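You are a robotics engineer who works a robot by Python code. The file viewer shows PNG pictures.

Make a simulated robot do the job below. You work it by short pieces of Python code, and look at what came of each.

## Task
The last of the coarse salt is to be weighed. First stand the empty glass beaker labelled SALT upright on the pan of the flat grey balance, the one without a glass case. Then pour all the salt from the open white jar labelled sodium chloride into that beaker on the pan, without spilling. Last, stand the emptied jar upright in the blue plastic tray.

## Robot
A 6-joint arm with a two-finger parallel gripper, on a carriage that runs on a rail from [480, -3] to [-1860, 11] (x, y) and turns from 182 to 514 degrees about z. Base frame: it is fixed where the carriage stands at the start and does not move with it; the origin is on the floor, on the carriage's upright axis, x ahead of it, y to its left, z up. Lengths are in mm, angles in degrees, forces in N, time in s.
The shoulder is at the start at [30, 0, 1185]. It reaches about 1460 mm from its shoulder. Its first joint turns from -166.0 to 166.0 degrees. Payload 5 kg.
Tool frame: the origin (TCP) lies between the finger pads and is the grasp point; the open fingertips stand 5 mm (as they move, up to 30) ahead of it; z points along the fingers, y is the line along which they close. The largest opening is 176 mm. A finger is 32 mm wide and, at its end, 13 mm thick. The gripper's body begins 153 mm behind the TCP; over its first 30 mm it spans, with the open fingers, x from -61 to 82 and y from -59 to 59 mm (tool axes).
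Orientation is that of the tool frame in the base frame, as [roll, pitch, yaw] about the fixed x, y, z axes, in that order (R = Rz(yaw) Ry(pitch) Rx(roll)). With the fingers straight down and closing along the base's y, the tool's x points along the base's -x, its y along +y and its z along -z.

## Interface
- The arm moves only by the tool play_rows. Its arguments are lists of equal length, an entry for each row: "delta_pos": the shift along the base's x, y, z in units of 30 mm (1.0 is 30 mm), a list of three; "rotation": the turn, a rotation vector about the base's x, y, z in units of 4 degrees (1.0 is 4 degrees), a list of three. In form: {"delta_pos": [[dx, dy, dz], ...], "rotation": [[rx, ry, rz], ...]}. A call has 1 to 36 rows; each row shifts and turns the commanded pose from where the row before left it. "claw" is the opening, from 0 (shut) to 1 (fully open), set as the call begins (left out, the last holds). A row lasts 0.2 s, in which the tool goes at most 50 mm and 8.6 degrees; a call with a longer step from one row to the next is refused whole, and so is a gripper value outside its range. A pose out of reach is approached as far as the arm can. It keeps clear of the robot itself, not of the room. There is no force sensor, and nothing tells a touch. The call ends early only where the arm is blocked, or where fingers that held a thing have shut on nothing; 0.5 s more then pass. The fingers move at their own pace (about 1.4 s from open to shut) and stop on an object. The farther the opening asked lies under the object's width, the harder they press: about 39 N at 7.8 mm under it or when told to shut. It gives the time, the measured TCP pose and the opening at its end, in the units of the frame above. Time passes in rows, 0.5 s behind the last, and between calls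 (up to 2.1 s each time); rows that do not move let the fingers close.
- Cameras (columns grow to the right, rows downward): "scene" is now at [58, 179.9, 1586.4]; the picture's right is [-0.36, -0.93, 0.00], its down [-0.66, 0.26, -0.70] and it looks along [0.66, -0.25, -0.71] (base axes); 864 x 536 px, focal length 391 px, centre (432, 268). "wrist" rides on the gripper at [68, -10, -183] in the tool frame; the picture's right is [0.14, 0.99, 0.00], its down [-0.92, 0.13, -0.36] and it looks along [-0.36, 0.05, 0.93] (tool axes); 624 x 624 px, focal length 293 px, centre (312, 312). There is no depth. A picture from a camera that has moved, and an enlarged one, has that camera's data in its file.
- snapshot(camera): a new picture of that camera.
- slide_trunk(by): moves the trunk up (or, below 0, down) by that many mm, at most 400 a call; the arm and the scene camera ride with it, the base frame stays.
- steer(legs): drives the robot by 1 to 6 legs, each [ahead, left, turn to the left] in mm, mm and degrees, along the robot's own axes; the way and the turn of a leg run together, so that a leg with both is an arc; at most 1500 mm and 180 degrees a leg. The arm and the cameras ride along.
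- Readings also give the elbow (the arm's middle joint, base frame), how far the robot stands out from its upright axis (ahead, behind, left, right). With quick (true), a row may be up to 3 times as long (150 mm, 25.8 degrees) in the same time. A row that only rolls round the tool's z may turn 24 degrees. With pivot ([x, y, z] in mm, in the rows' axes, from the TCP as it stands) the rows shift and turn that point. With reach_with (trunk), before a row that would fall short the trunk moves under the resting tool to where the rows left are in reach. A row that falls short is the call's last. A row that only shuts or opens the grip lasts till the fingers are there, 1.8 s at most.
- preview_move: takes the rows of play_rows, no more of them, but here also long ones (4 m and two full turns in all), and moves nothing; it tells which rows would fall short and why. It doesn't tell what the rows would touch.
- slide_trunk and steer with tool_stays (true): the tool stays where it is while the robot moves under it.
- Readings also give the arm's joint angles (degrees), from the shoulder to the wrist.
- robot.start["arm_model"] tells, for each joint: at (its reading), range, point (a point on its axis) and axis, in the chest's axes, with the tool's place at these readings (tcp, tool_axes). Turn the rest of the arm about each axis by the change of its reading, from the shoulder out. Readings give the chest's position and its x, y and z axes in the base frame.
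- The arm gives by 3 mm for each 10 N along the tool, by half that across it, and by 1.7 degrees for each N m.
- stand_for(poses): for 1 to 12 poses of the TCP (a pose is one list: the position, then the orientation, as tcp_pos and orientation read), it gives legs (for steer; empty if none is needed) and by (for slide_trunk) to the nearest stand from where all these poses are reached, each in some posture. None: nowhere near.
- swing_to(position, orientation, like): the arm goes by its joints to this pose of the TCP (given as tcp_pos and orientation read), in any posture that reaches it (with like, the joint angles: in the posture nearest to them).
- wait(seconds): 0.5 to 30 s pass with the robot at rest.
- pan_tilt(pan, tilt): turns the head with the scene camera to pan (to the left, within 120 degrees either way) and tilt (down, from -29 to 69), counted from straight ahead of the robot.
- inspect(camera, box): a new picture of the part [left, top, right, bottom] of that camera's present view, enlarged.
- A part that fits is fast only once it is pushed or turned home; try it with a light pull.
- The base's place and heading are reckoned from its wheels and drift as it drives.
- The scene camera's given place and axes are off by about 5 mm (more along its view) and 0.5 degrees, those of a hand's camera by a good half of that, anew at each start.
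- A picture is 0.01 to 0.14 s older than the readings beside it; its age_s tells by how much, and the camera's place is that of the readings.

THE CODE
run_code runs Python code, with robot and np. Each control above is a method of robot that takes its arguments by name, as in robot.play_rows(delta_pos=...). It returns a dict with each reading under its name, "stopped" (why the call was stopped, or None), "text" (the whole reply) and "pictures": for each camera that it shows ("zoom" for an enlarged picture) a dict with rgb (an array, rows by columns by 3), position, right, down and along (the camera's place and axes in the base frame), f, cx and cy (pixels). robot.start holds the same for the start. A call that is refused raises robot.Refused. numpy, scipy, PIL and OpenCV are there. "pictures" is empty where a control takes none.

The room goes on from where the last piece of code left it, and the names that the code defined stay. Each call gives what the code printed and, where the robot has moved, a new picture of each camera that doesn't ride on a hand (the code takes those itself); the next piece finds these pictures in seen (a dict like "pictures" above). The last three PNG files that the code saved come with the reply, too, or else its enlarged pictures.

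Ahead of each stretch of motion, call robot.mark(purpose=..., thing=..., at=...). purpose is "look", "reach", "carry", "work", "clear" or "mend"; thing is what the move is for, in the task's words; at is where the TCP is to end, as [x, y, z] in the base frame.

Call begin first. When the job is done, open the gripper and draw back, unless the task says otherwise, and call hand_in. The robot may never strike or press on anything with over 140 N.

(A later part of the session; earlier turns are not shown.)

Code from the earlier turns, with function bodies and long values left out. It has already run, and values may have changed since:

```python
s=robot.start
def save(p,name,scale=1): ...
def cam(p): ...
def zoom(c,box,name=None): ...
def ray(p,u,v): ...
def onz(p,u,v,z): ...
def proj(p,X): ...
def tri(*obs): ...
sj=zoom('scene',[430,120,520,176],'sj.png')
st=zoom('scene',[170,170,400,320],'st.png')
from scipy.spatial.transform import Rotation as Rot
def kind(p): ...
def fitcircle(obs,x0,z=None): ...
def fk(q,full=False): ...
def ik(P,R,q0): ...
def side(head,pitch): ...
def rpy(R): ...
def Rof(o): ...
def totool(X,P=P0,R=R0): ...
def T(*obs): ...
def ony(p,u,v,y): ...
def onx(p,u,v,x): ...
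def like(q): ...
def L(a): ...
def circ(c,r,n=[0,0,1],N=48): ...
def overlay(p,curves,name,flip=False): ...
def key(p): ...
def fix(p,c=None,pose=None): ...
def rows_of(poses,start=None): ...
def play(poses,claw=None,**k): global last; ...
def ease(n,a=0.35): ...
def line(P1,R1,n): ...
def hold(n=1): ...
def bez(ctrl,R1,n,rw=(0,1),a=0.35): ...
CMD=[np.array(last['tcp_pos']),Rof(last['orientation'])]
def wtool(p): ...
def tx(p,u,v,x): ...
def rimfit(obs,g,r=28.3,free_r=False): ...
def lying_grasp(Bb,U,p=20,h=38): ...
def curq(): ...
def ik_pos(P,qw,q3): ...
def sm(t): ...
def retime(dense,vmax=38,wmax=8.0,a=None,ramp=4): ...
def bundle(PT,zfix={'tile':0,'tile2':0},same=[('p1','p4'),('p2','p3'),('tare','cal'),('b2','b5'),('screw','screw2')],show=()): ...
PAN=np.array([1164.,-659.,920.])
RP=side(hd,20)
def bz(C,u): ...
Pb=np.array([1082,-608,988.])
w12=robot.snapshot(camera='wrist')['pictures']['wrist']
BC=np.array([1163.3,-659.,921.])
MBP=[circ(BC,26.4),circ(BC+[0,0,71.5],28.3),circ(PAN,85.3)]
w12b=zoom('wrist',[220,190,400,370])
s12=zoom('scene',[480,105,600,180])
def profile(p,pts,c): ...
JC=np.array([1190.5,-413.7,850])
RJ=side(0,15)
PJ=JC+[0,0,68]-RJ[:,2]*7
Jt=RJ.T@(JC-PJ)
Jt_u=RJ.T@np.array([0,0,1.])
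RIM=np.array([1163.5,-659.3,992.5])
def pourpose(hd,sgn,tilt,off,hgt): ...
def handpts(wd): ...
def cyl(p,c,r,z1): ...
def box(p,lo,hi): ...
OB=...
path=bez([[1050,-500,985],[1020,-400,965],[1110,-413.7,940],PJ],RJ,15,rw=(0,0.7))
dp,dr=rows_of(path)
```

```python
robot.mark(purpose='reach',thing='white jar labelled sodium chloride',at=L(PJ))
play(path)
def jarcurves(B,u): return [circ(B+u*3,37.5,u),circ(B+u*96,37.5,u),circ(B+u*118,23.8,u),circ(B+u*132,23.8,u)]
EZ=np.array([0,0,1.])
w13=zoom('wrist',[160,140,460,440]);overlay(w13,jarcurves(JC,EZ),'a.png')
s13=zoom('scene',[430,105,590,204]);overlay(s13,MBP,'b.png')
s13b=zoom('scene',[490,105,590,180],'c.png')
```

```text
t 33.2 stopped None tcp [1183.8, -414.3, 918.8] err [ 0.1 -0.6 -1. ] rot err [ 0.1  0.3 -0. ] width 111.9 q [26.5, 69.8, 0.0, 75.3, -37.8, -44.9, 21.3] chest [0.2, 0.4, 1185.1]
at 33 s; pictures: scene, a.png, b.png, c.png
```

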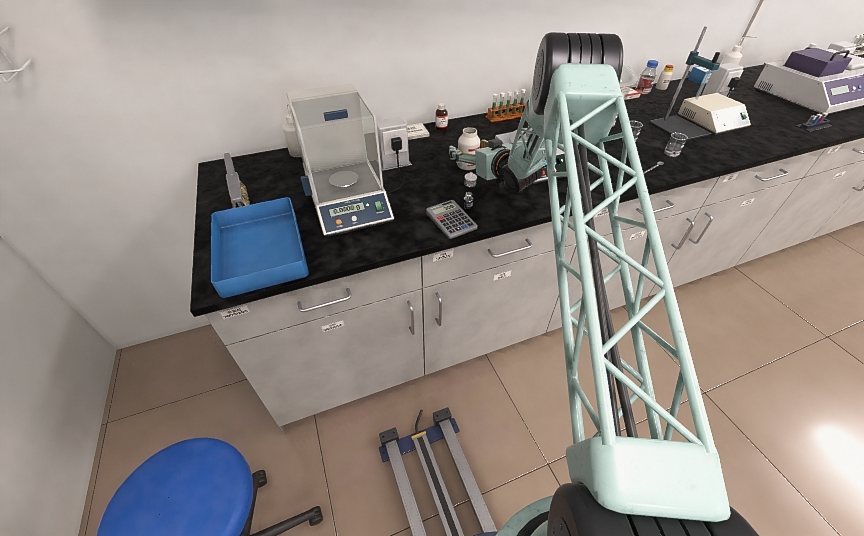

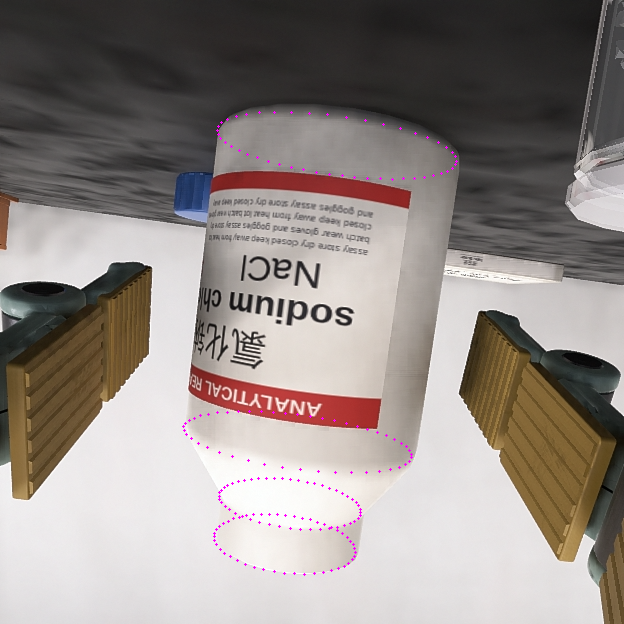

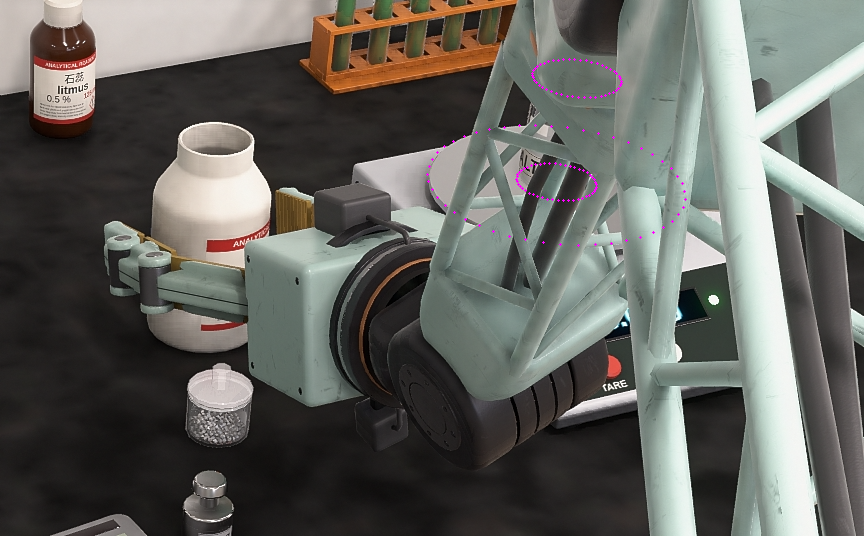

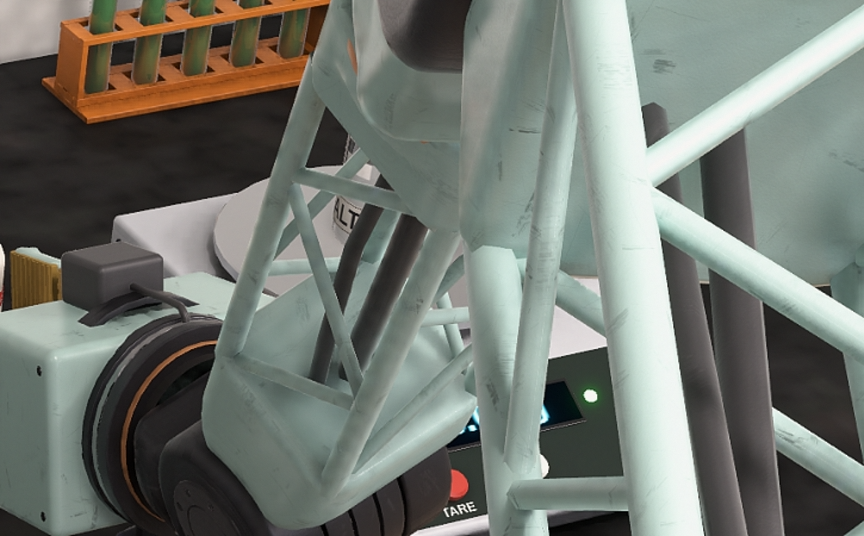

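```python
play(hold(1),claw=0)
GJ=(np.array(last['tcp_pos']),Rof(last['orientation']));CJ=(CMD[0].copy(),CMD[1].copy())
w14=zoom('wrist',[160,140,460,440]);overlay(w14,jarcurves(JC,EZ),'a.png')
s14=zoom('scene',[430,120,520,176]);overlay(s14,jarcurves(JC,EZ)[2:],'b.png')
```

```text
t 34.6 stopped None tcp [1183.8, -413.9, 919.1] err [ 0.1 -0.2 -0.7] rot err [-0.   0.3  0.2] width 75.0 q [26.4, 69.8, 0.0, 75.4, -37.6, -44.9, 21.1] chest [0.2, 0.4, 1185.1]
at 35 s; pictures: scene, a.png, b.png
```

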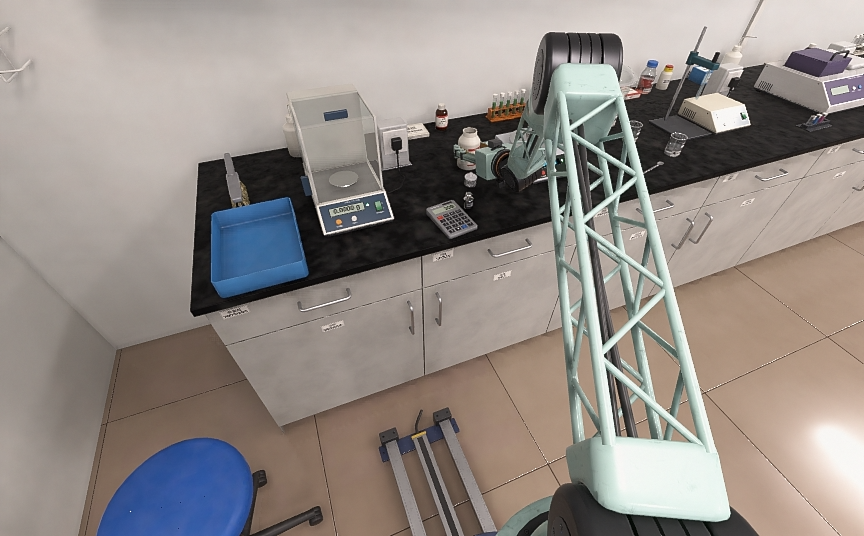

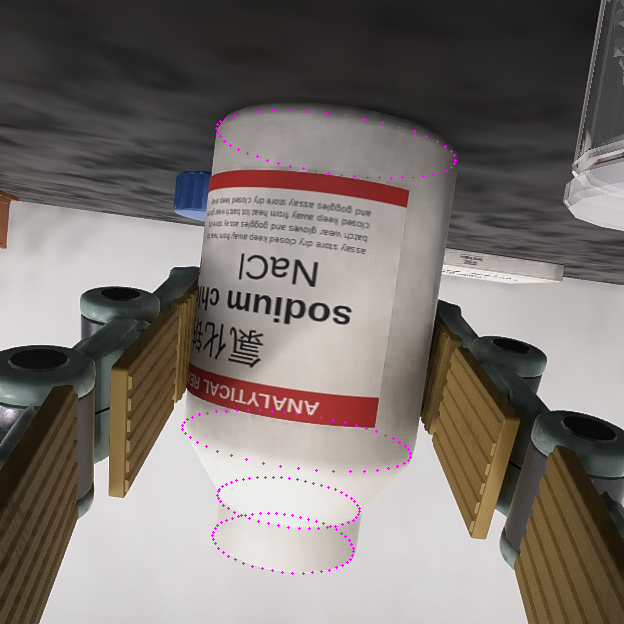

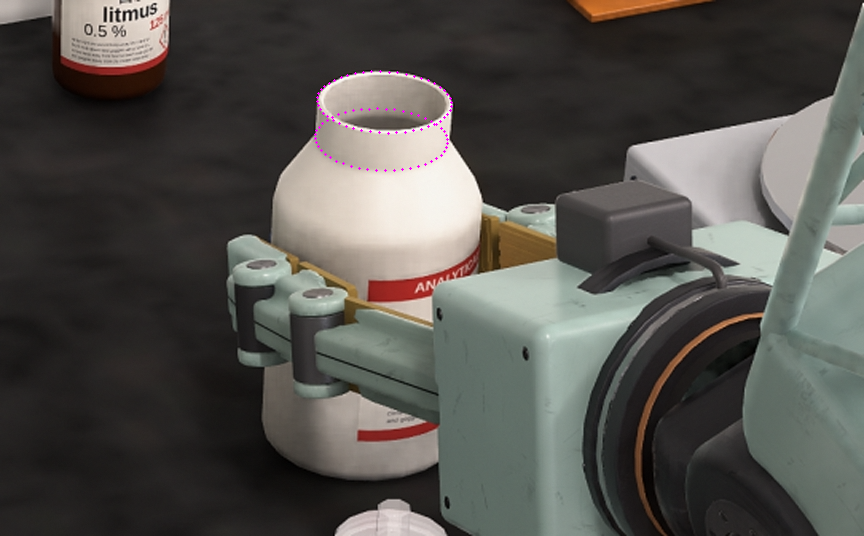

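```python
Jt=GJ[1].T@(JC-GJ[0]);Jt_u=GJ[1].T@EZ;print(Jt,Jt_u*100)
Jt=RJ.T@(JC-np.array([1183.8,-413.7,919.3]));Jt_u=RJ.T@EZ
prof=[(h,np.interp(h,[0,96,118,132],[37.6,37.6,24,24])) for h in list(range(0,96,8))+list(range(96,133,2))]
JP=np.vstack([circ(Jt+Jt_u*h,r_,Jt_u,72) for h,r_ in prof])
HJ=np.vstack([handpts(75),[[-61,sy*17,z] for sy in(1,-1) for z in(-178,-215)]])
def rimdist(p):
    r_=np.hypot(p[:,0]-RIM[0],p[:,1]-RIM[1]);dr=np.maximum(np.abs(r_-26.7)-1.7,0);dz=np.maximum(p[:,2]-RIM[2],0);return np.hypot(dr,dz).min()
HD=-37
def off(t): return np.interp(t,[70,95,125,150,175],[-15,-13,-13,-17,-21])
for tl in range(70,180,10):
    for hg in np.arange(0,40,.5):
        P,R=pourpose(HD,1,tl,off(tl),hg)
        if rimdist(P+JP@R.T)>=5.5: break
    print(tl,off(tl),hg,'hand-beaker',round(rimdist(P+HJ@R.T)),'hand-pan',round(OB['pan'](P+HJ@R.T)),'jar-pan',round(OB['pan'](P+JP@R.T)),'hand-bal',round(OB['bal'](P+HJ@R.T)))
```

```text
[64.9  0.2 24.7] [-96.5  -0.  -26.4]
70 -15.0 14.5 hand-beaker 14 hand-pan 17 jar-pan 43 hand-bal 29
80 -14.2 10.5 hand-beaker 22 hand-pan 24 jar-pan 54 hand-bal 36
90 -13.4 7.5 hand-beaker 30 hand-pan 34 jar-pan 65 hand-bal 46
100 -13.0 4.5 hand-beaker 31 hand-pan 37 jar-pan 69 hand-bal 49
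110 -13.0 2.0 hand-beaker 32 hand-pan 41 jar-pan 73 hand-bal 44
120 -13.0 0.0 hand-beaker 32 hand-pan 47 jar-pan 71 hand-bal 42
130 -13.8 0.0 hand-beaker 34 hand-pan 56 jar-pan 71 hand-bal 44
140 -15.4 0.0 hand-beaker 36 hand-pan 65 jar-pan 71 hand-bal 48
150 -17.0 0.0 hand-beaker 38 hand-pan 74 jar-pan 71 hand-bal 42
160 -18.6 1.5 hand-beaker 42 hand-pan 81 jar-pan 73 hand-bal 40
170 -20.2 3.5 hand-beaker 45 hand-pan 85 jar-pan 75 hand-bal 42
at 35 s; pictures: none, as the robot has not moved
```

```python
def hgt(t): return np.interp(t,[70,80,90,100,110,125,150,160,175],[19,14,9.5,6,3.5,2,2,3,5.5])
P80,R80=pourpose(HD,1,80,off(80),hgt(80));print(P80)
C=[CMD[0],CMD[0]+[0,0,95],P80+[0,70,18],P80];dense=[];q=curq()
for t in np.linspace(0,1,81):
    u=np.clip((t-0.1)/0.9,0,1);u=u*u*(2-u)
    R=pourpose(HD*sm((t-0.08)/0.92),1,80*u,0,0)[1];P=bz(C,t);dense.append((P,R))
    if round(t*80)%8==0:
        q,e=ik(P,R,q);H=P+np.vstack([HJ,JP])@R.T;print(P,round(80*u),q,{k:round(float(f(H))) for k,f in OB.items() if k!='jar'})
path=retime(dense,vmax=22,wmax=6);print(len(path))
dp,dr=rows_of(path);print(robot.preview_move(delta_pos=dp,rotation=dr)['text'])
test=path[2::3]+[pourpose(HD,1,t,off(t),hgt(t)) for t in range(85,176,5)]
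dp,dr=rows_of(test);print(len(test),robot.preview_move(delta_pos=dp,rotation=dr)['text'])
```

```text
[1206.3 -591.3 1019.1]
[1183.7 -413.7  919.8] 0 [ 26.5  69.8  75.6 -37.3 -45.2  20.9] {'beaker': 149, 'pan': 91, 'bal': 73, 'dish': 34, 'wt': 50, 'bench': 1}
[1184.4 -416.8  946.2] 0 [ 26.6  67.9  76.2 -38.2 -44.3  22. ] {'beaker': 146, 'pan': 89, 'bal': 73, 'dish': 59, 'wt': 72, 'bench': 27}
[1186.1 -425.5  968.3] 2 [ 26.7  66.5  76.3 -37.6 -42.9  24.3] {'beaker': 137, 'pan': 85, 'bal': 74, 'dish': 75, 'wt': 94, 'bench': 48}
[1188.6 -438.8  986.5] 7 [ 26.6  65.5  76.2 -35.2 -41.2  29. ] {'beaker': 123, 'pan': 81, 'bal': 73, 'dish': 82, 'wt': 98, 'bench': 63}
[1191.7 -456.1 1001. ] 15 [ 26.6  64.9  75.8 -31.5 -39.7  35.3] {'beaker': 106, 'pan': 74, 'bal': 70, 'dish': 86, 'wt': 102, 'bench': 74}
[1195.  -476.3 1011.8] 25 [ 26.5  64.9  74.9 -26.7 -38.7  42.7] {'beaker': 88, 'pan': 65, 'bal': 65, 'dish': 91, 'wt': 108, 'bench': 83}
[1198.4 -498.6 1019.3] 36 [ 26.5  65.3  73.8 -21.1 -38.5  50.6] {'beaker': 71, 'pan': 56, 'bal': 59, 'dish': 91, 'wt': 118, 'bench': 91}
[1201.5 -522.1 1023.5] 47 [ 26.6  66.3  72.2 -15.6 -39.3  58.8] {'beaker': 56, 'pan': 48, 'bal': 53, 'dish': 89, 'wt': 123, 'bench': 99}
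[1204.  -546.  1024.8] 59 [ 26.8  67.8  70.2 -11.  -40.9  67.4] {'beaker': 43, 'pan': 39, 'bal': 49, 'dish': 91, 'wt': 132, 'bench': 107}
[1205.7 -569.3 1023.2] 70 [ 27.3  69.7  67.8  -8.3 -42.7  76.5] {'beaker': 28, 'pan': 33, 'bal': 44, 'dish': 97, 'wt': 145, 'bench': 103}
[1206.3 -591.3 1019.1] 80 [ 28.2  71.7  65.2  -8.6 -44.6  86.2] {'beaker': 8, 'pan': 28, 'bal': 40, 'dish': 103, 'wt': 158, 'bench': 99}
21
every row is in reach
26 every row is in reach
at 35 s; pictures: scene
```

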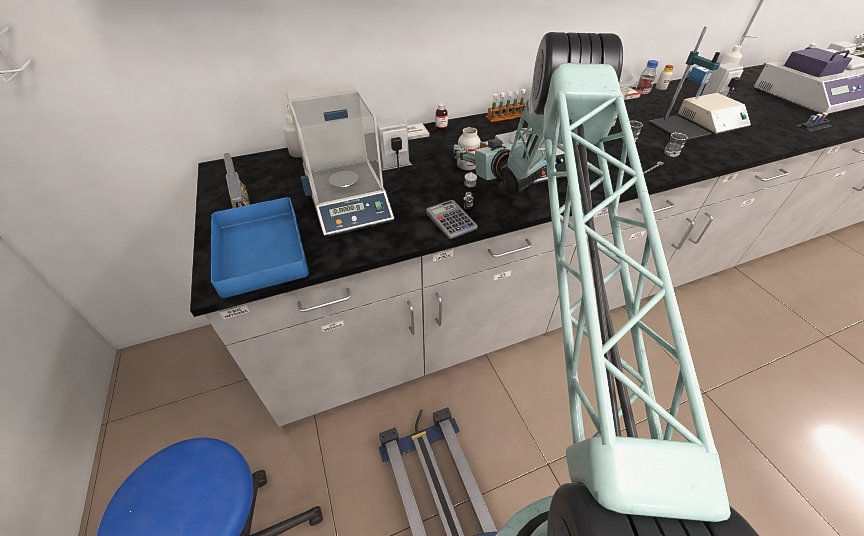

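```python
robot.mark(purpose='carry',thing='white jar labelled sodium chloride',at=L(P80))
play(path)
def look():
    global wA,wB,sA
    Pm,Rm=np.array(last['tcp_pos']),Rof(last['orientation'])
    cur=jarcurves(Pm+Rm@Jt,Rm@Jt_u)
    wA=robot.snapshot(camera='wrist')['pictures']['wrist'];save(wA,'a.png')
    u,v=proj(fix(wA),RIM+[0,0,-15]);u=int(np.clip(u,100,524));v=int(np.clip(v,100,524))
    wB=zoom('wrist',[u-100,v-100,u+100,v+100]);overlay(wB,cur[3:]+[circ(RIM,28.3)],'b.png')
    sA=zoom('scene',[470,80,630,180]);overlay(sA,[circ(RIM,28.3)],'c.png')
look()
```

```text
t 39.3 stopped None tcp [1207.9, -591.8, 1017.2] err [ 1.6 -0.5 -1.9] rot err [-0.2  0.2  0.1] width 75.0 q [28.2, 71.8, 0.0, 65.1, -8.6, -44.5, 86.1] chest [0.3, 0.3, 1185.1]
at 40 s; pictures: scene, a.png, b.png, c.png
```

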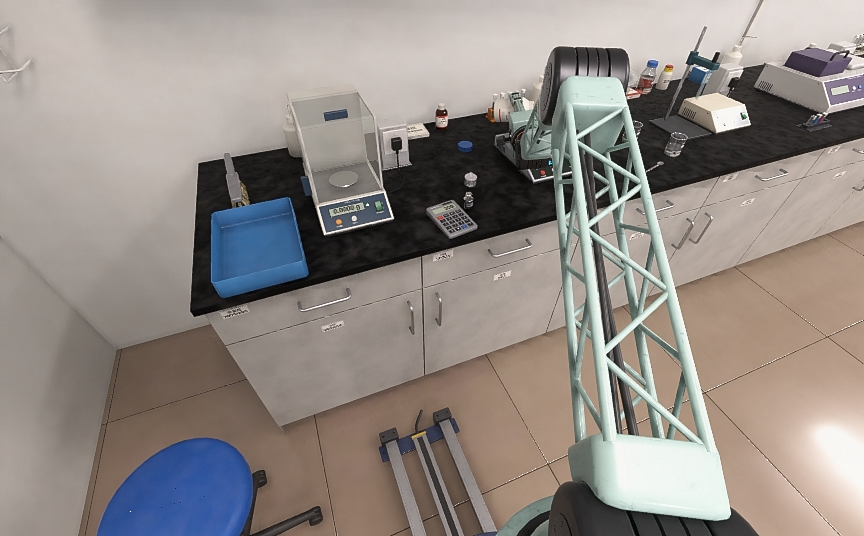

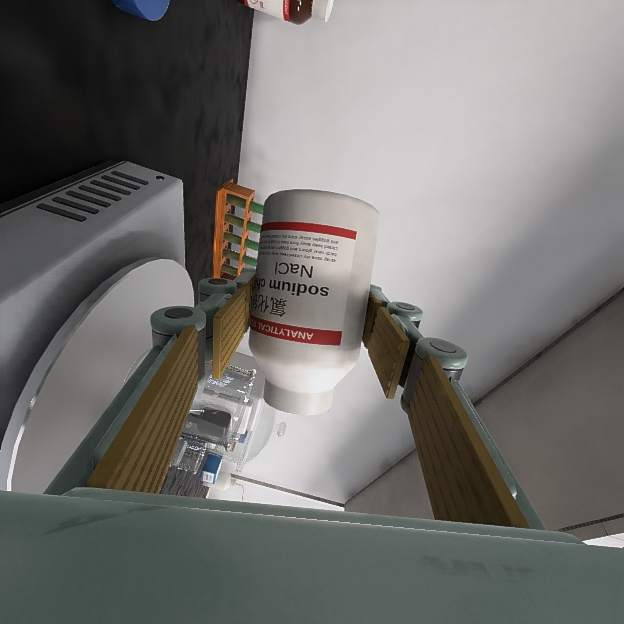

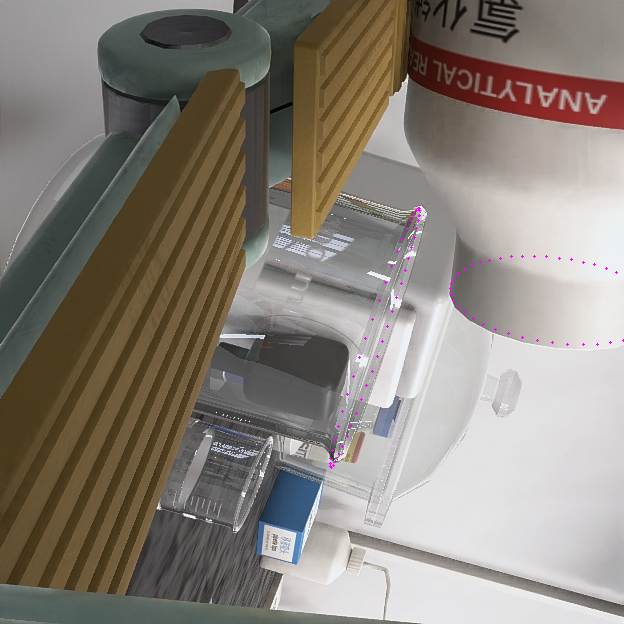

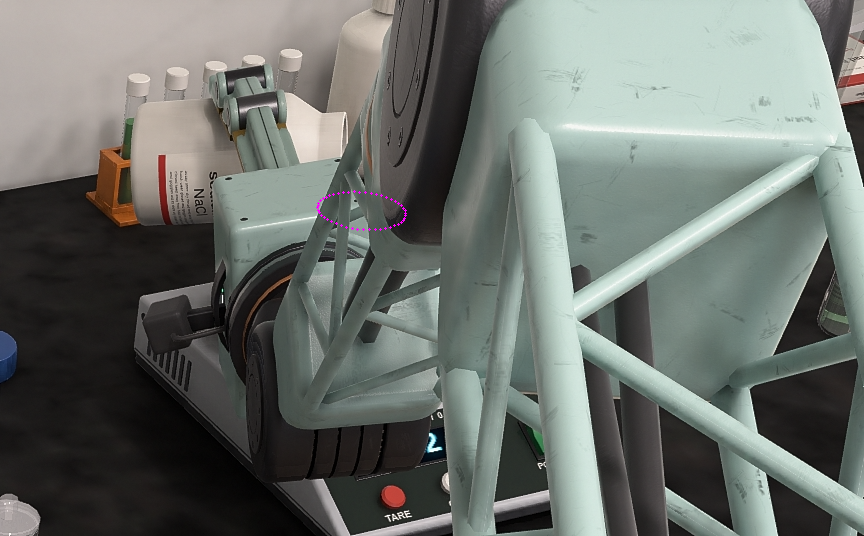

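```python
CMD[0]=CMD[0]+[0.8,-0.3,-1.5]
RIM=np.array([1164.,-659.4,993.])
def tiltpath(t0,t1,n,a=0.2): return [pourpose(HD,1,t,off(t),hgt(t)) for t in t0+(t1-t0)*ease(n,a)]
Pfin=pourpose(HD,1,172,off(172),hgt(172))[0]
robot.mark(purpose='work',thing='salt from the jar into the beaker on the pan',at=L(Pfin))
play(tiltpath(80,125,19))
look()
```

```text
t 44.1 stopped None tcp [1188.7, -613.9, 1052.0] err [-0.5  1.   1.5] rot err [-0.  -0.3 -0.2] width 75.0 q [29.0, 74.0, 0.0, 64.3, -5.0, -57.2, 127.4] chest [0.2, 0.4, 1185.1]
at 45 s; pictures: scene, a.png, b.png, c.png
```

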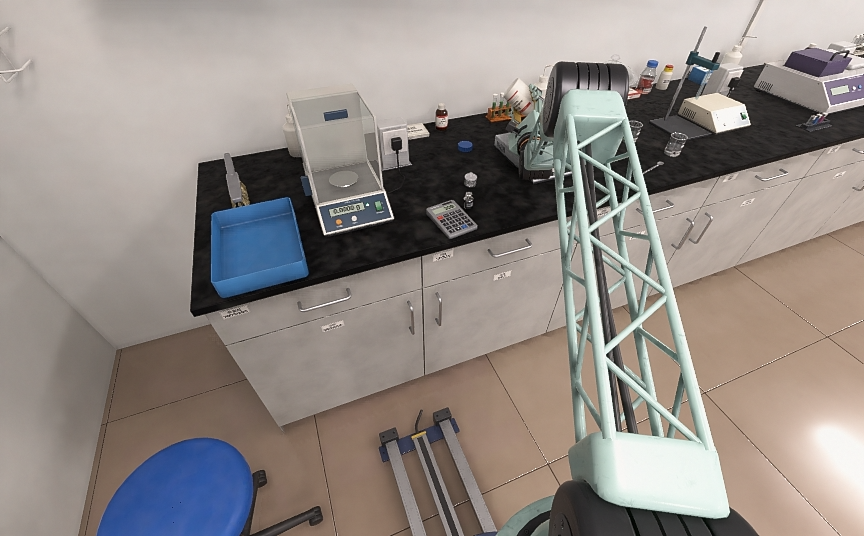

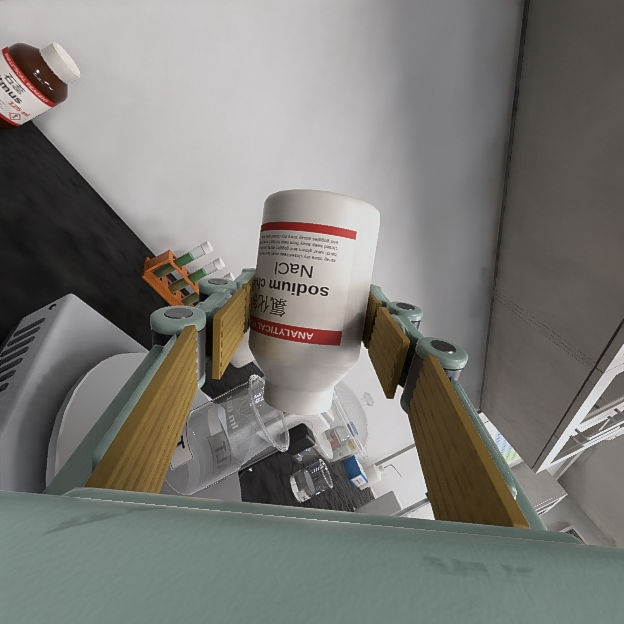

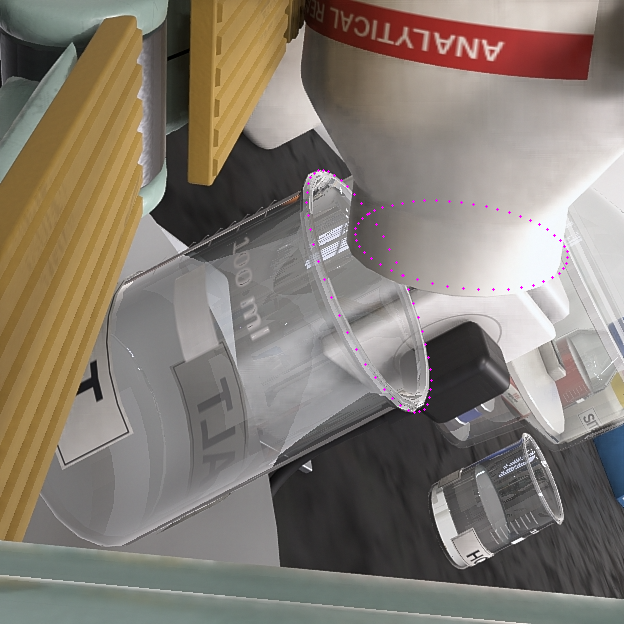

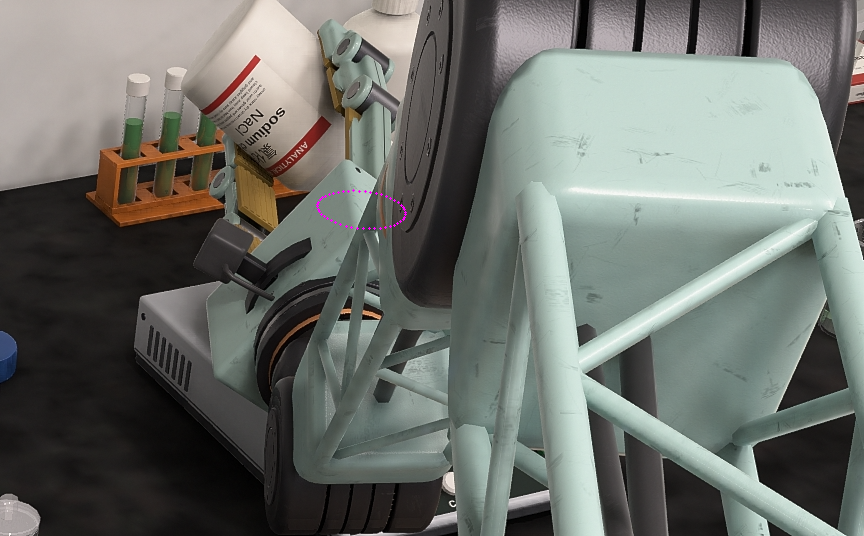

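```python
play(tiltpath(125,172,30,0.12))
look()
```

```text
t 51.6 stopped None tcp [1162.2, -650.8, 1065.7] err [0.1 0.  2.3] rot err [-0.1  0.  -0.3] width 75.0 q [28.2, 75.6, 0.0, 62.9, 7.3, -63.6, 166.7] chest [0.3, 0.3, 1185.1]
at 52 s; pictures: scene, a.png, b.png, c.png
```

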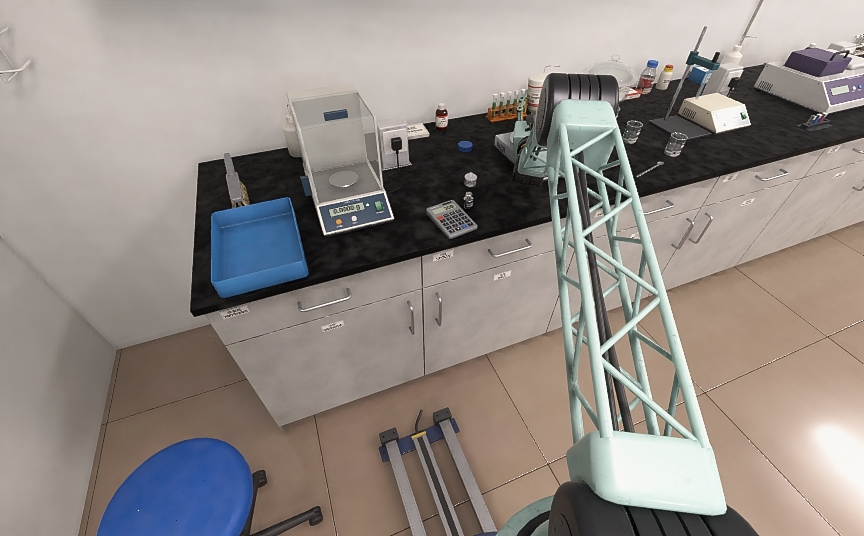

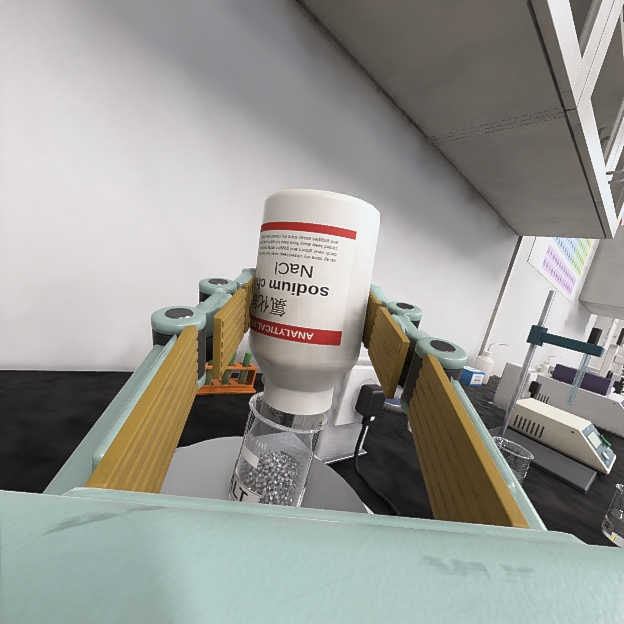

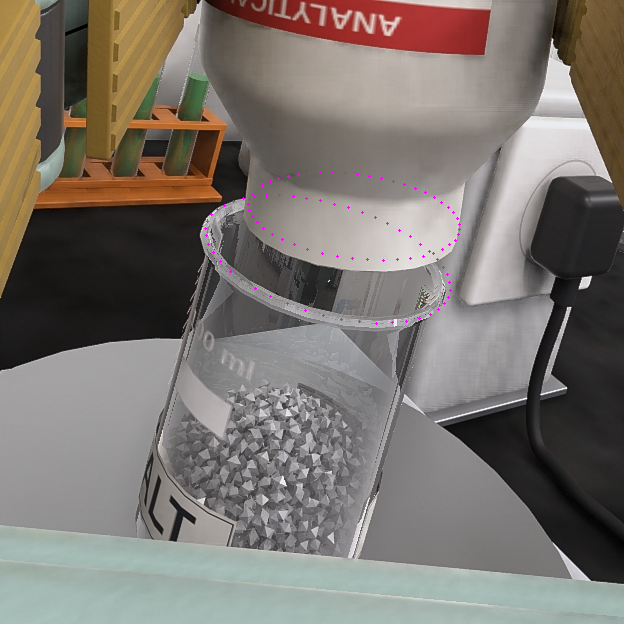

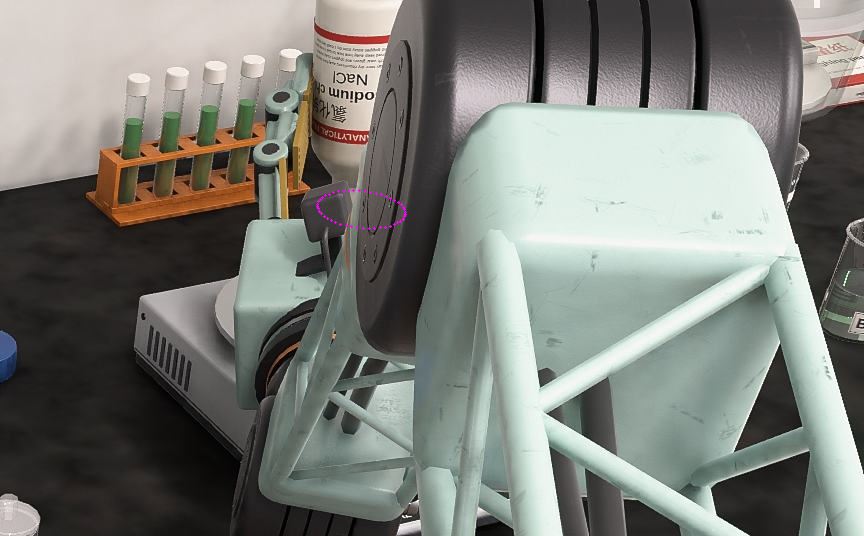

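```python
sT=zoom('scene',[180,70,440,310],'a.png');print(cam(sT),sT['rgb'].shape)
q=fix(st)
for z in (905,910,915):
    print(z,[onz(q,u,v,z).round(0).tolist() for u,v in [(168,153),(450,96),(503,322),(167,405)]])
print([onz(q,u,v,850).round(0).tolist() for u,v in [(203,460),(520,378),(93,503),(864,298),(577,240),(822,182)]])
print([onz(q,u,v,853).round(0).tolist() for u,v in [(201,208),(455,153)]])
print('case front-left',ony(q,545,125,147),'handle',ony(q,503,92,170))
qs=fix(s['pictures']['scene']);print('case top',ony(qs,297,128,147),ony(qs,375,117,-62),ony(qs,288,92,147))
sT2=zoom('scene',[195,185,325,305],'b.png')
```

```text
{'position': array([  58.2,  179.8, 1586.4]), 'right': array([-0.4, -0.9,  0. ]), 'down': array([-0.7,  0.3, -0.7]), 'along': array([ 0.7, -0.3, -0.7]), 'f': 872.5, 'cx': 704.5, 'cy': 442.2, 'age_s': 0.054} (536, 864, 3)
905 [[1140.0, 433.0, 905.0], [1138.0, 211.0, 905.0], [840.0, 213.0, 905.0], [842.0, 434.0, 905.0]]
910 [[1133.0, 431.0, 910.0], [1130.0, 210.0, 910.0], [835.0, 212.0, 910.0], [836.0, 432.0, 910.0]]
915 [[1125.0, 429.0, 915.0], [1122.0, 210.0, 915.0], [829.0, 212.0, 915.0], [831.0, 430.0, 915.0]]
[[840.0, 431.0, 850.0], [838.0, 213.0, 850.0], [826.0, 500.0, 850.0], [827.0, -51.0, 850.0], [979.0, 144.0, 850.0], [978.0, -65.0, 850.0]]
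[[1131.0, 427.0, 853.0], [1130.0, 220.0, 853.0]]
case front-left [958.9 147.  978.3] handle [ 940.6  170.  1025. ]
case top [ 972.2  147.  1184.5] [1074.5  -62.  1134.2] [ 967.4  147.  1266.7]
at 52 s; pictures: a.png, b.png
```

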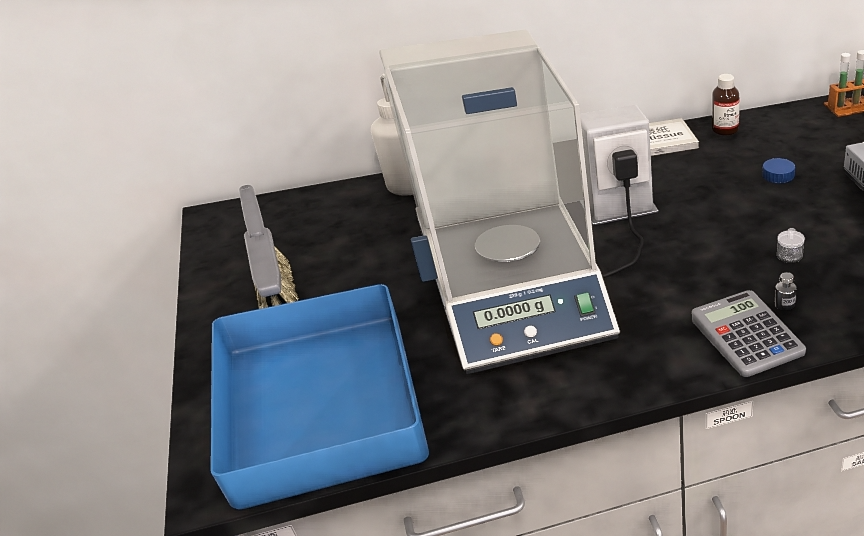

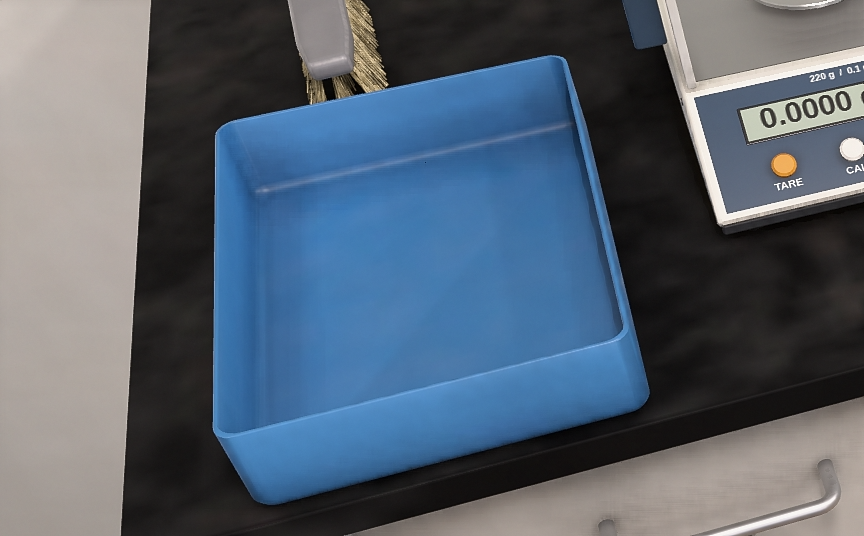

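```python
from scipy.interpolate import PchipInterpolator,CubicSpline
TRAY=np.array([965.,322.,853.]);RT=side(10,15);PT_=TRAY-RT@Jt;print(PT_)
OB.update({'case':lambda p:box(p,[1040,-70,850],[1330,175,1170]),'panel':lambda p:box(p,[975,-70,850],[1330,150,925]),'sock':lambda p:box(p,[1230,-230,850],[1350,-100,1010]),
 'tray':lambda p:min(box(p,[830,208,850],[1135,216,914]),box(p,[830,208,850],[840,434,914]),box(p,[830,426,850],[1135,434,914]))})
W=[np.r_[CMD[0],172,HD],np.r_[pourpose(HD,1,140,-16,9)[0],140,HD],np.r_[pourpose(HD,1,112,-22,24)[0],112,HD],
   [1175,-515,1062,82,-34],[1075,-375,1055,46,-25],[975,-200,1045,14,-14],[925,-10,1036,0,-3],[925,180,1028,0,6],[950,295,1006,0,9.7],np.r_[PT_+[0,0,48],0,10]]
W=np.array(W,float);dd=np.diff(W,axis=0);tt=np.r_[0,np.cumsum(np.maximum(np.linalg.norm(dd[:,:3],axis=1)/45,np.abs(dd[:,3])/8))]
fp=CubicSpline(tt,W[:,:3],bc_type='natural');fa=PchipInterpolator(tt,W[:,3:])
dense=[(fp(t),pourpose(fa(t)[1],1,fa(t)[0],0,0)[1]) for t in np.linspace(0,tt[-1],200)]
path=retime(dense,vmax=48,wmax=8.4,ramp=3);print(len(path))
q=curq()
for P,R in path:
    q,e=ik(P,R,q);H=P+np.vstack([HJ,JP])@R.T;c={k:round(float(f(H))) for k,f in OB.items() if k!='jar'};print(P,q,sorted(c.items(),key=lambda x:x[1])[:3])
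dp,dr=rows_of(path);print(np.linalg.norm(dr,axis=1)*4,np.linalg.norm(dp,axis=1)*30)
```

```text
[958.4 320.8 922.3]
35
[1163.1 -649.  1063.6] [ 28.4  75.7  63.    6.4 -63.6 165.2] [('beaker', 5), ('bal', 43), ('pan', 77)]
[1166.  -643.9 1064.3] [ 28.5  75.4  63.4   4.7 -63.3 160.4] [('beaker', 4), ('bal', 43), ('pan', 76)]
[1170.3 -637.1 1065. ] [ 28.7  75.   63.8   2.4 -62.5 153.9] [('beaker', 5), ('bal', 45), ('pan', 77)]
[1175.5 -630.6 1065.4] [ 28.8  74.5  64.1   0.1 -61.3 147. ] [('beaker', 7), ('bal', 50), ('pan', 79)]
[1181.8 -624.8 1065.3] [ 28.9  74.1  64.2  -2.  -59.6 140.1] [('beaker', 9), ('bal', 57), ('pan', 75)]
[1189.2 -619.5 1064.6] [ 29.   73.7  63.9  -3.9 -57.5 133.1] [('beaker', 12), ('bal', 56), ('pan', 70)]
[1196.1 -613.1 1063.6] [ 28.9  73.2  63.8  -5.5 -55.3 126. ] [('beaker', 16), ('bal', 59), ('pan', 67)]
[1200.7 -603.2 1062.8] [ 28.6  72.4  64.5  -6.5 -53.4 118.6] [('beaker', 22), ('bal', 64), ('pan', 65)]
[1201.4 -587.9 1062.3] [ 28.1  71.   66.5  -7.1 -52.  111. ] [('beaker', 28), ('pan', 67), ('bal', 74)]
[1197.4 -567.4 1062.3] [ 27.5  69.2  69.7  -7.9 -51.3 103.4] [('beaker', 38), ('pan', 71), ('bal', 81)]
[1189.  -543.4 1062.3] [ 26.9  67.1  73.6  -8.6 -51.1  95.9] [('beaker', 54), ('pan', 74), ('bal', 85)]
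[1176.2 -517.2 1062. ] [ 26.1  64.8  78.1  -8.9 -51.3  88.2] [('beaker', 75), ('pan', 82), ('bal', 88)]
[1159.7 -490.3 1061.3] [ 25.4  62.5  82.9  -9.1 -51.9  80.6] [('pan', 95), ('bal', 97), ('beaker', 101)]
[1140.6 -463.1 1060.1] [ 24.7  60.3  87.7  -9.5 -52.6  73.2] [('bal', 109), ('pan', 113), ('wt', 121)]
[1119.8 -435.2 1058.7] [ 24.   58.2  92.5  -9.9 -53.6  65.8] [('dish', 111), ('wt', 113), ('bal', 124)]
[1097.8 -406.1 1056.9] [ 23.2  56.2  97.2 -10.  -54.7  58.5] [('dish', 95), ('wt', 109), ('bench', 135)]
[1075.3 -375.5 1055. ] [ 22.1  54.4 101.8  -9.6 -56.1  51. ] [('dish', 87), ('wt', 115), ('bench', 130)]
[1053.5 -343.9 1053.1] [ 20.8  52.7 106.2  -8.6 -57.6  43.4] [('dish', 83), ('wt', 108), ('bench', 126)]
[1032.9 -311.7 1051.1] [ 19.3  51.3 110.3  -7.4 -59.1  35.7] [('dish', 88), ('wt', 91), ('bench', 122)]
[1013.1 -278.  1049.1] [ 17.5  50.1 114.1  -5.9 -60.8  28.1] [('wt', 82), ('dish', 103), ('bench', 120)]
[ 993.9 -241.6 1047.1] [ 15.4  49.1 117.8  -4.3 -62.8  21.1] [('wt', 84), ('case', 108), ('bench', 119)]
[ 975.7 -201.6 1045.1] [ 12.9  48.3 121.2  -2.8 -65.1  15.2] [('case', 81), ('wt', 100), ('panel', 101)]
[ 959.6 -159.2 1043.1] [ 10.1  47.8 124.3  -1.2 -67.3  10.2] [('case', 61), ('panel', 70), ('bench', 118)]
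[ 946.3 -115.7 1041.2] [  7.1  47.5 126.7   0.5 -69.3   5.6] [('panel', 51), ('case', 53), ('bench', 119)]
[ 935.4  -70.8 1039.2] [  3.8  47.4 128.6   2.1 -71.    1.9] [('panel', 45), ('case', 60), ('bench', 119)]
[ 927.1  -24.7 1036.8] [  0.4  47.5 129.9   3.4 -72.4  -0. ] [('panel', 43), ('case', 69), ('bench', 117)]
[ 921.3   22.  1034. ] [ -2.9  47.7 130.5   4.3 -73.2  -0.1] [('panel', 41), ('case', 74), ('bench', 115)]
[ 918.4   69.  1031.2] [ -6.3  48.  130.5   5.1 -73.5  -0.1] [('panel', 39), ('case', 77), ('bench', 112)]
[ 918.9  116.1 1029. ] [ -9.6  48.3 129.8   6.3 -73.1  -0.2] [('panel', 37), ('tray', 71), ('case', 77)]
[ 922.8  163.1 1028. ] [-13.   48.5 128.3   7.8 -71.9  -0.4] [('panel', 35), ('tray', 45), ('case', 73)]
[ 930.   209.7 1028.2] [-16.3  48.8 126.1   9.5 -70.   -0.9] [('tray', 45), ('panel', 48), ('case', 71)]
[ 939.7  255.7 1024.4] [-19.3  49.6 123.3  11.  -68.   -1.4] [('tray', 41), ('case', 69), ('panel', 79)]
[ 950.   294.9 1006. ] [-21.7  51.8 120.1  12.6 -67.1  -1.8] [('tray', 48), ('bench', 87), ('case', 89)]
[956.3 314.7 980.5] [-23.   54.4 117.9  13.6 -67.5  -1.9] [('tray', 59), ('bench', 61), ('case', 99)]
[958.4 320.8 970.3] [-23.4  55.4 117.1  14.  -67.7  -1.9] [('bench', 51), ('tray', 54), ('case', 103)]
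[2.1 5.8 7.9 8.3 8.3 8.3 8.3 8.3 8.2 8.2 8.1 7.9 7.8 7.7 7.6 7.4 7.2 7.1 7.2 7.  6.6 5.8 5.1 5.  4.3 3.2 2.5 2.5 2.3 2.  1.7 1.6 1.  0.3 0. ] [ 2.2  5.9  8.   8.4  8.6  9.   9.5 11.  15.3 20.9 25.5 29.1 31.6 33.2 34.9 36.5 38.1 38.5 38.2 39.2 41.2 44.  45.4 45.6 46.3 46.9 47.1 47.1 47.1 47.2 47.2
 47.1 44.6 32.9 12.1]
at 52 s; pictures: none, as the robot has not moved
```

```python
W[1,:3]=pourpose(HD,1,140,-17,16)[0];W[2,:3]=pourpose(HD,1,112,-22,34)[0];W[3,2]=1068;W[4,2]=1058
fp=CubicSpline(tt,W[:,:3],bc_type='natural')
dense=[(fp(t),pourpose(fa(t)[1],1,fa(t)[0],0,0)[1]) for t in np.linspace(0,tt[-1],200)]
path=retime(dense,vmax=48,wmax=8.4,ramp=4.5);print(len(path))
assert len(path)<=36
print([round(min(f(P+np.vstack([HJ,JP])@R.T) for k,f in OB.items() if k!='jar')) for P,R in path])
dp,dr=rows_of(path);pv=robot.preview_move(delta_pos=dp,rotation=dr)['text'];print(pv)
if pv.startswith('every row'):
    robot.mark(purpose='carry',thing='emptied jar',at=L(PT_))
    play(path)
    wA=robot.snapshot(camera='wrist')['pictures']['wrist']
    rect=lambda z:np.array([[x,y,z] for x in np.linspace(834,1132,30) for y in(211,432)]+[[x,y,z] for y in np.linspace(211,432,30) for x in(834,1132)])
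    overlay(wA,[rect(910),rect(853)],'a.png',flip=True)
    sB=zoom('scene',[480,105,600,190],'b.png')
    sC=zoom('scene',[170,150,400,320],'c.png')
```

```text
36
[5, 6, 7, 10, 14, 18, 23, 28, 35, 42, 52, 69, 91, 106, 119, 106, 93, 87, 86, 87, 83, 91, 72, 52, 47, 44, 42, 40, 38, 35, 39, 44, 42, 53, 57, 51]
every row is in reach
t 59.3 stopped None tcp [957.8, 320.2, 972.1] err [-0.6 -0.6  1.8] rot err [-0.1 -0.2 -0.2] width 75.0 q [-23.5, 55.4, 0.0, 117.0, 14.2, -67.8, -2.1] chest [0.1, 0.3, 1185.2]
at 59 s; pictures: scene, a.png, b.png, c.png
```

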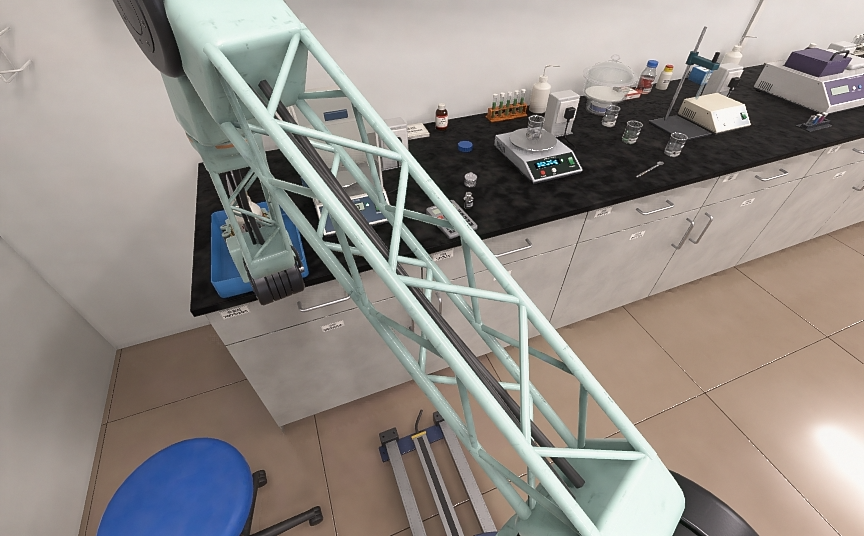

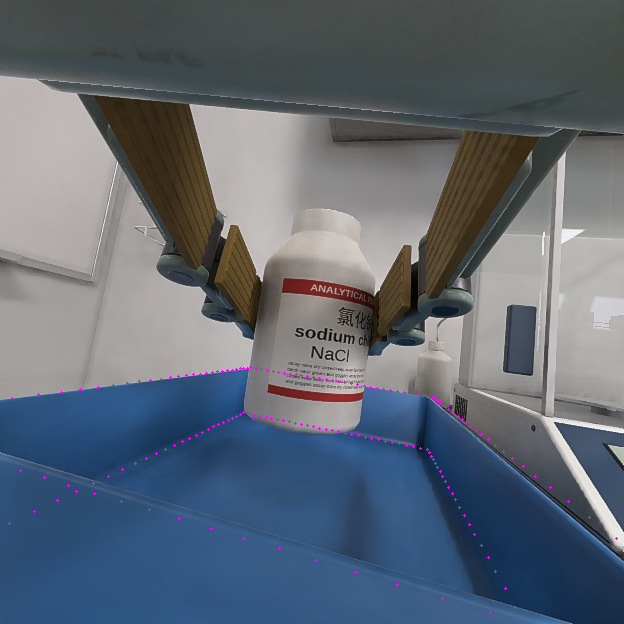

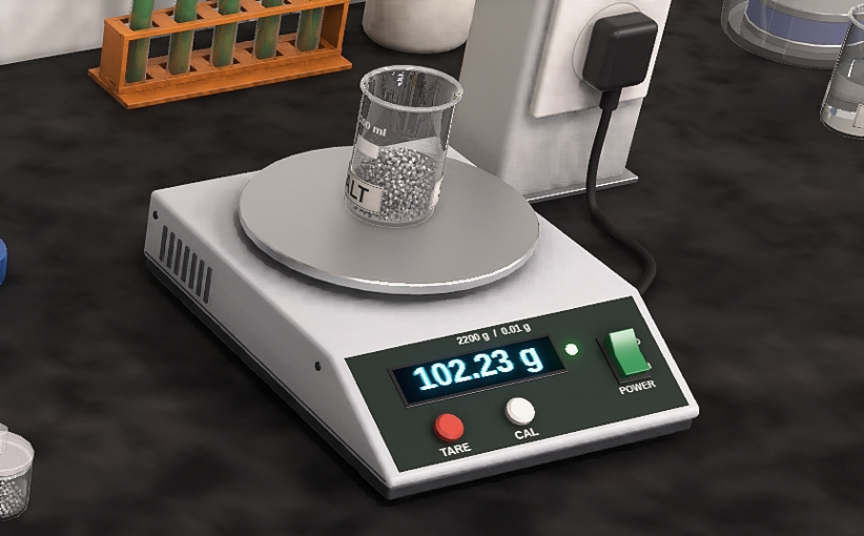

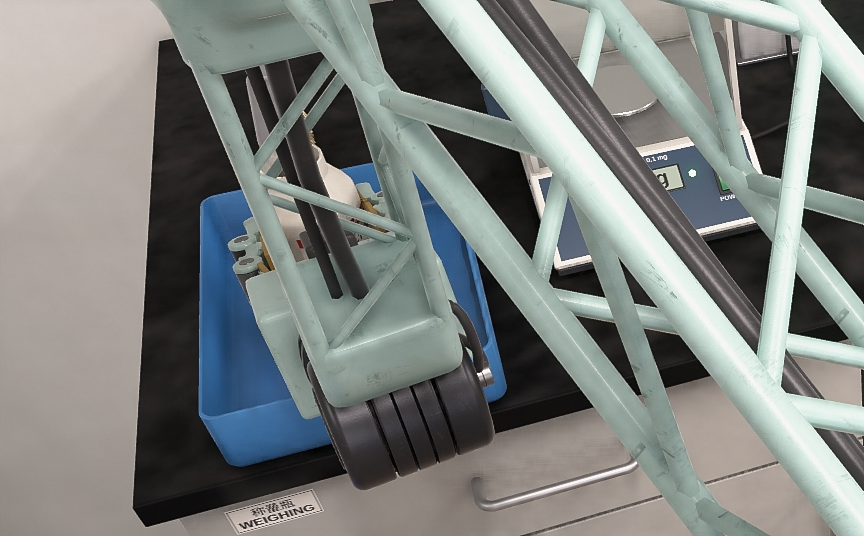

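```python
c0=CMD[0].copy()
play([(c0+[0,0,-dz],RT) for dz in (4,14,27,38,45,49,50.7)])
wA=robot.snapshot(camera='wrist')['pictures']['wrist'];overlay(wA,[],'a.png',flip=True)
```

```text
t 60.8 stopped None tcp [959.8, 321.1, 922.1] err [1.4 0.3 2.5] rot err [-0.1 -0.   0. ] width 75.0 q [-23.4, 59.8, 0.0, 115.5, 13.9, -70.5, -1.3] chest [0.0, 0.3, 1185.2]
at 61 s; pictures: scene, a.png
```

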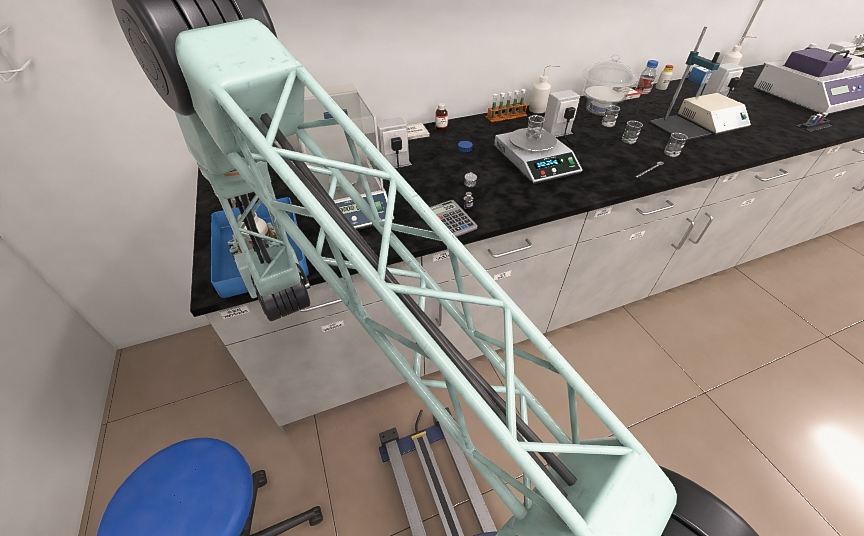

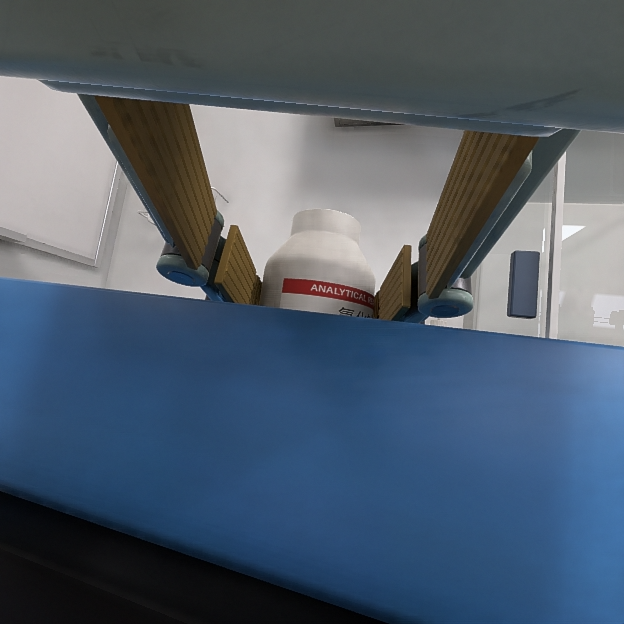

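```python
c0=CMD[0].copy();Pe=c0+[-135,-24,115]
path=bez([c0-RT[:,2]*55+[0,0,22],Pe],RT,8)
print([round(OB['tray'](P+handpts(112)@R.T)) for P,R in hold(1)+path],ik(Pe,RT,curq())[0])
robot.mark(purpose='clear',thing='emptied jar',at=L(Pe))
play(hold(1)+path,claw=112)
wA=robot.snapshot(camera='wrist')['pictures']['wrist'];overlay(wA,jarcurves(TRAY,EZ)[1:],'a.png',flip=True)
sB=zoom('scene',[410,95,650,245],'b.png')
sC=zoom('scene',[495,108,590,185],'c.png')
```

```text
[10, 11, 16, 27, 45, 61, 78, 91, 96] [-26.8  47.3 135.   16.6 -77.2   0.7]
t 63.7 stopped None tcp [824.7, 298.4, 1037.9] err [1.3 1.6 3.3] rot err [-0.1  0.1 -0.2] width 111.0 q [-26.9, 47.0, 0.0, 134.9, 16.8, -76.7, 0.5] chest [0.1, 0.5, 1185.1]
at 64 s; pictures: scene, a.png, b.png, c.png
```

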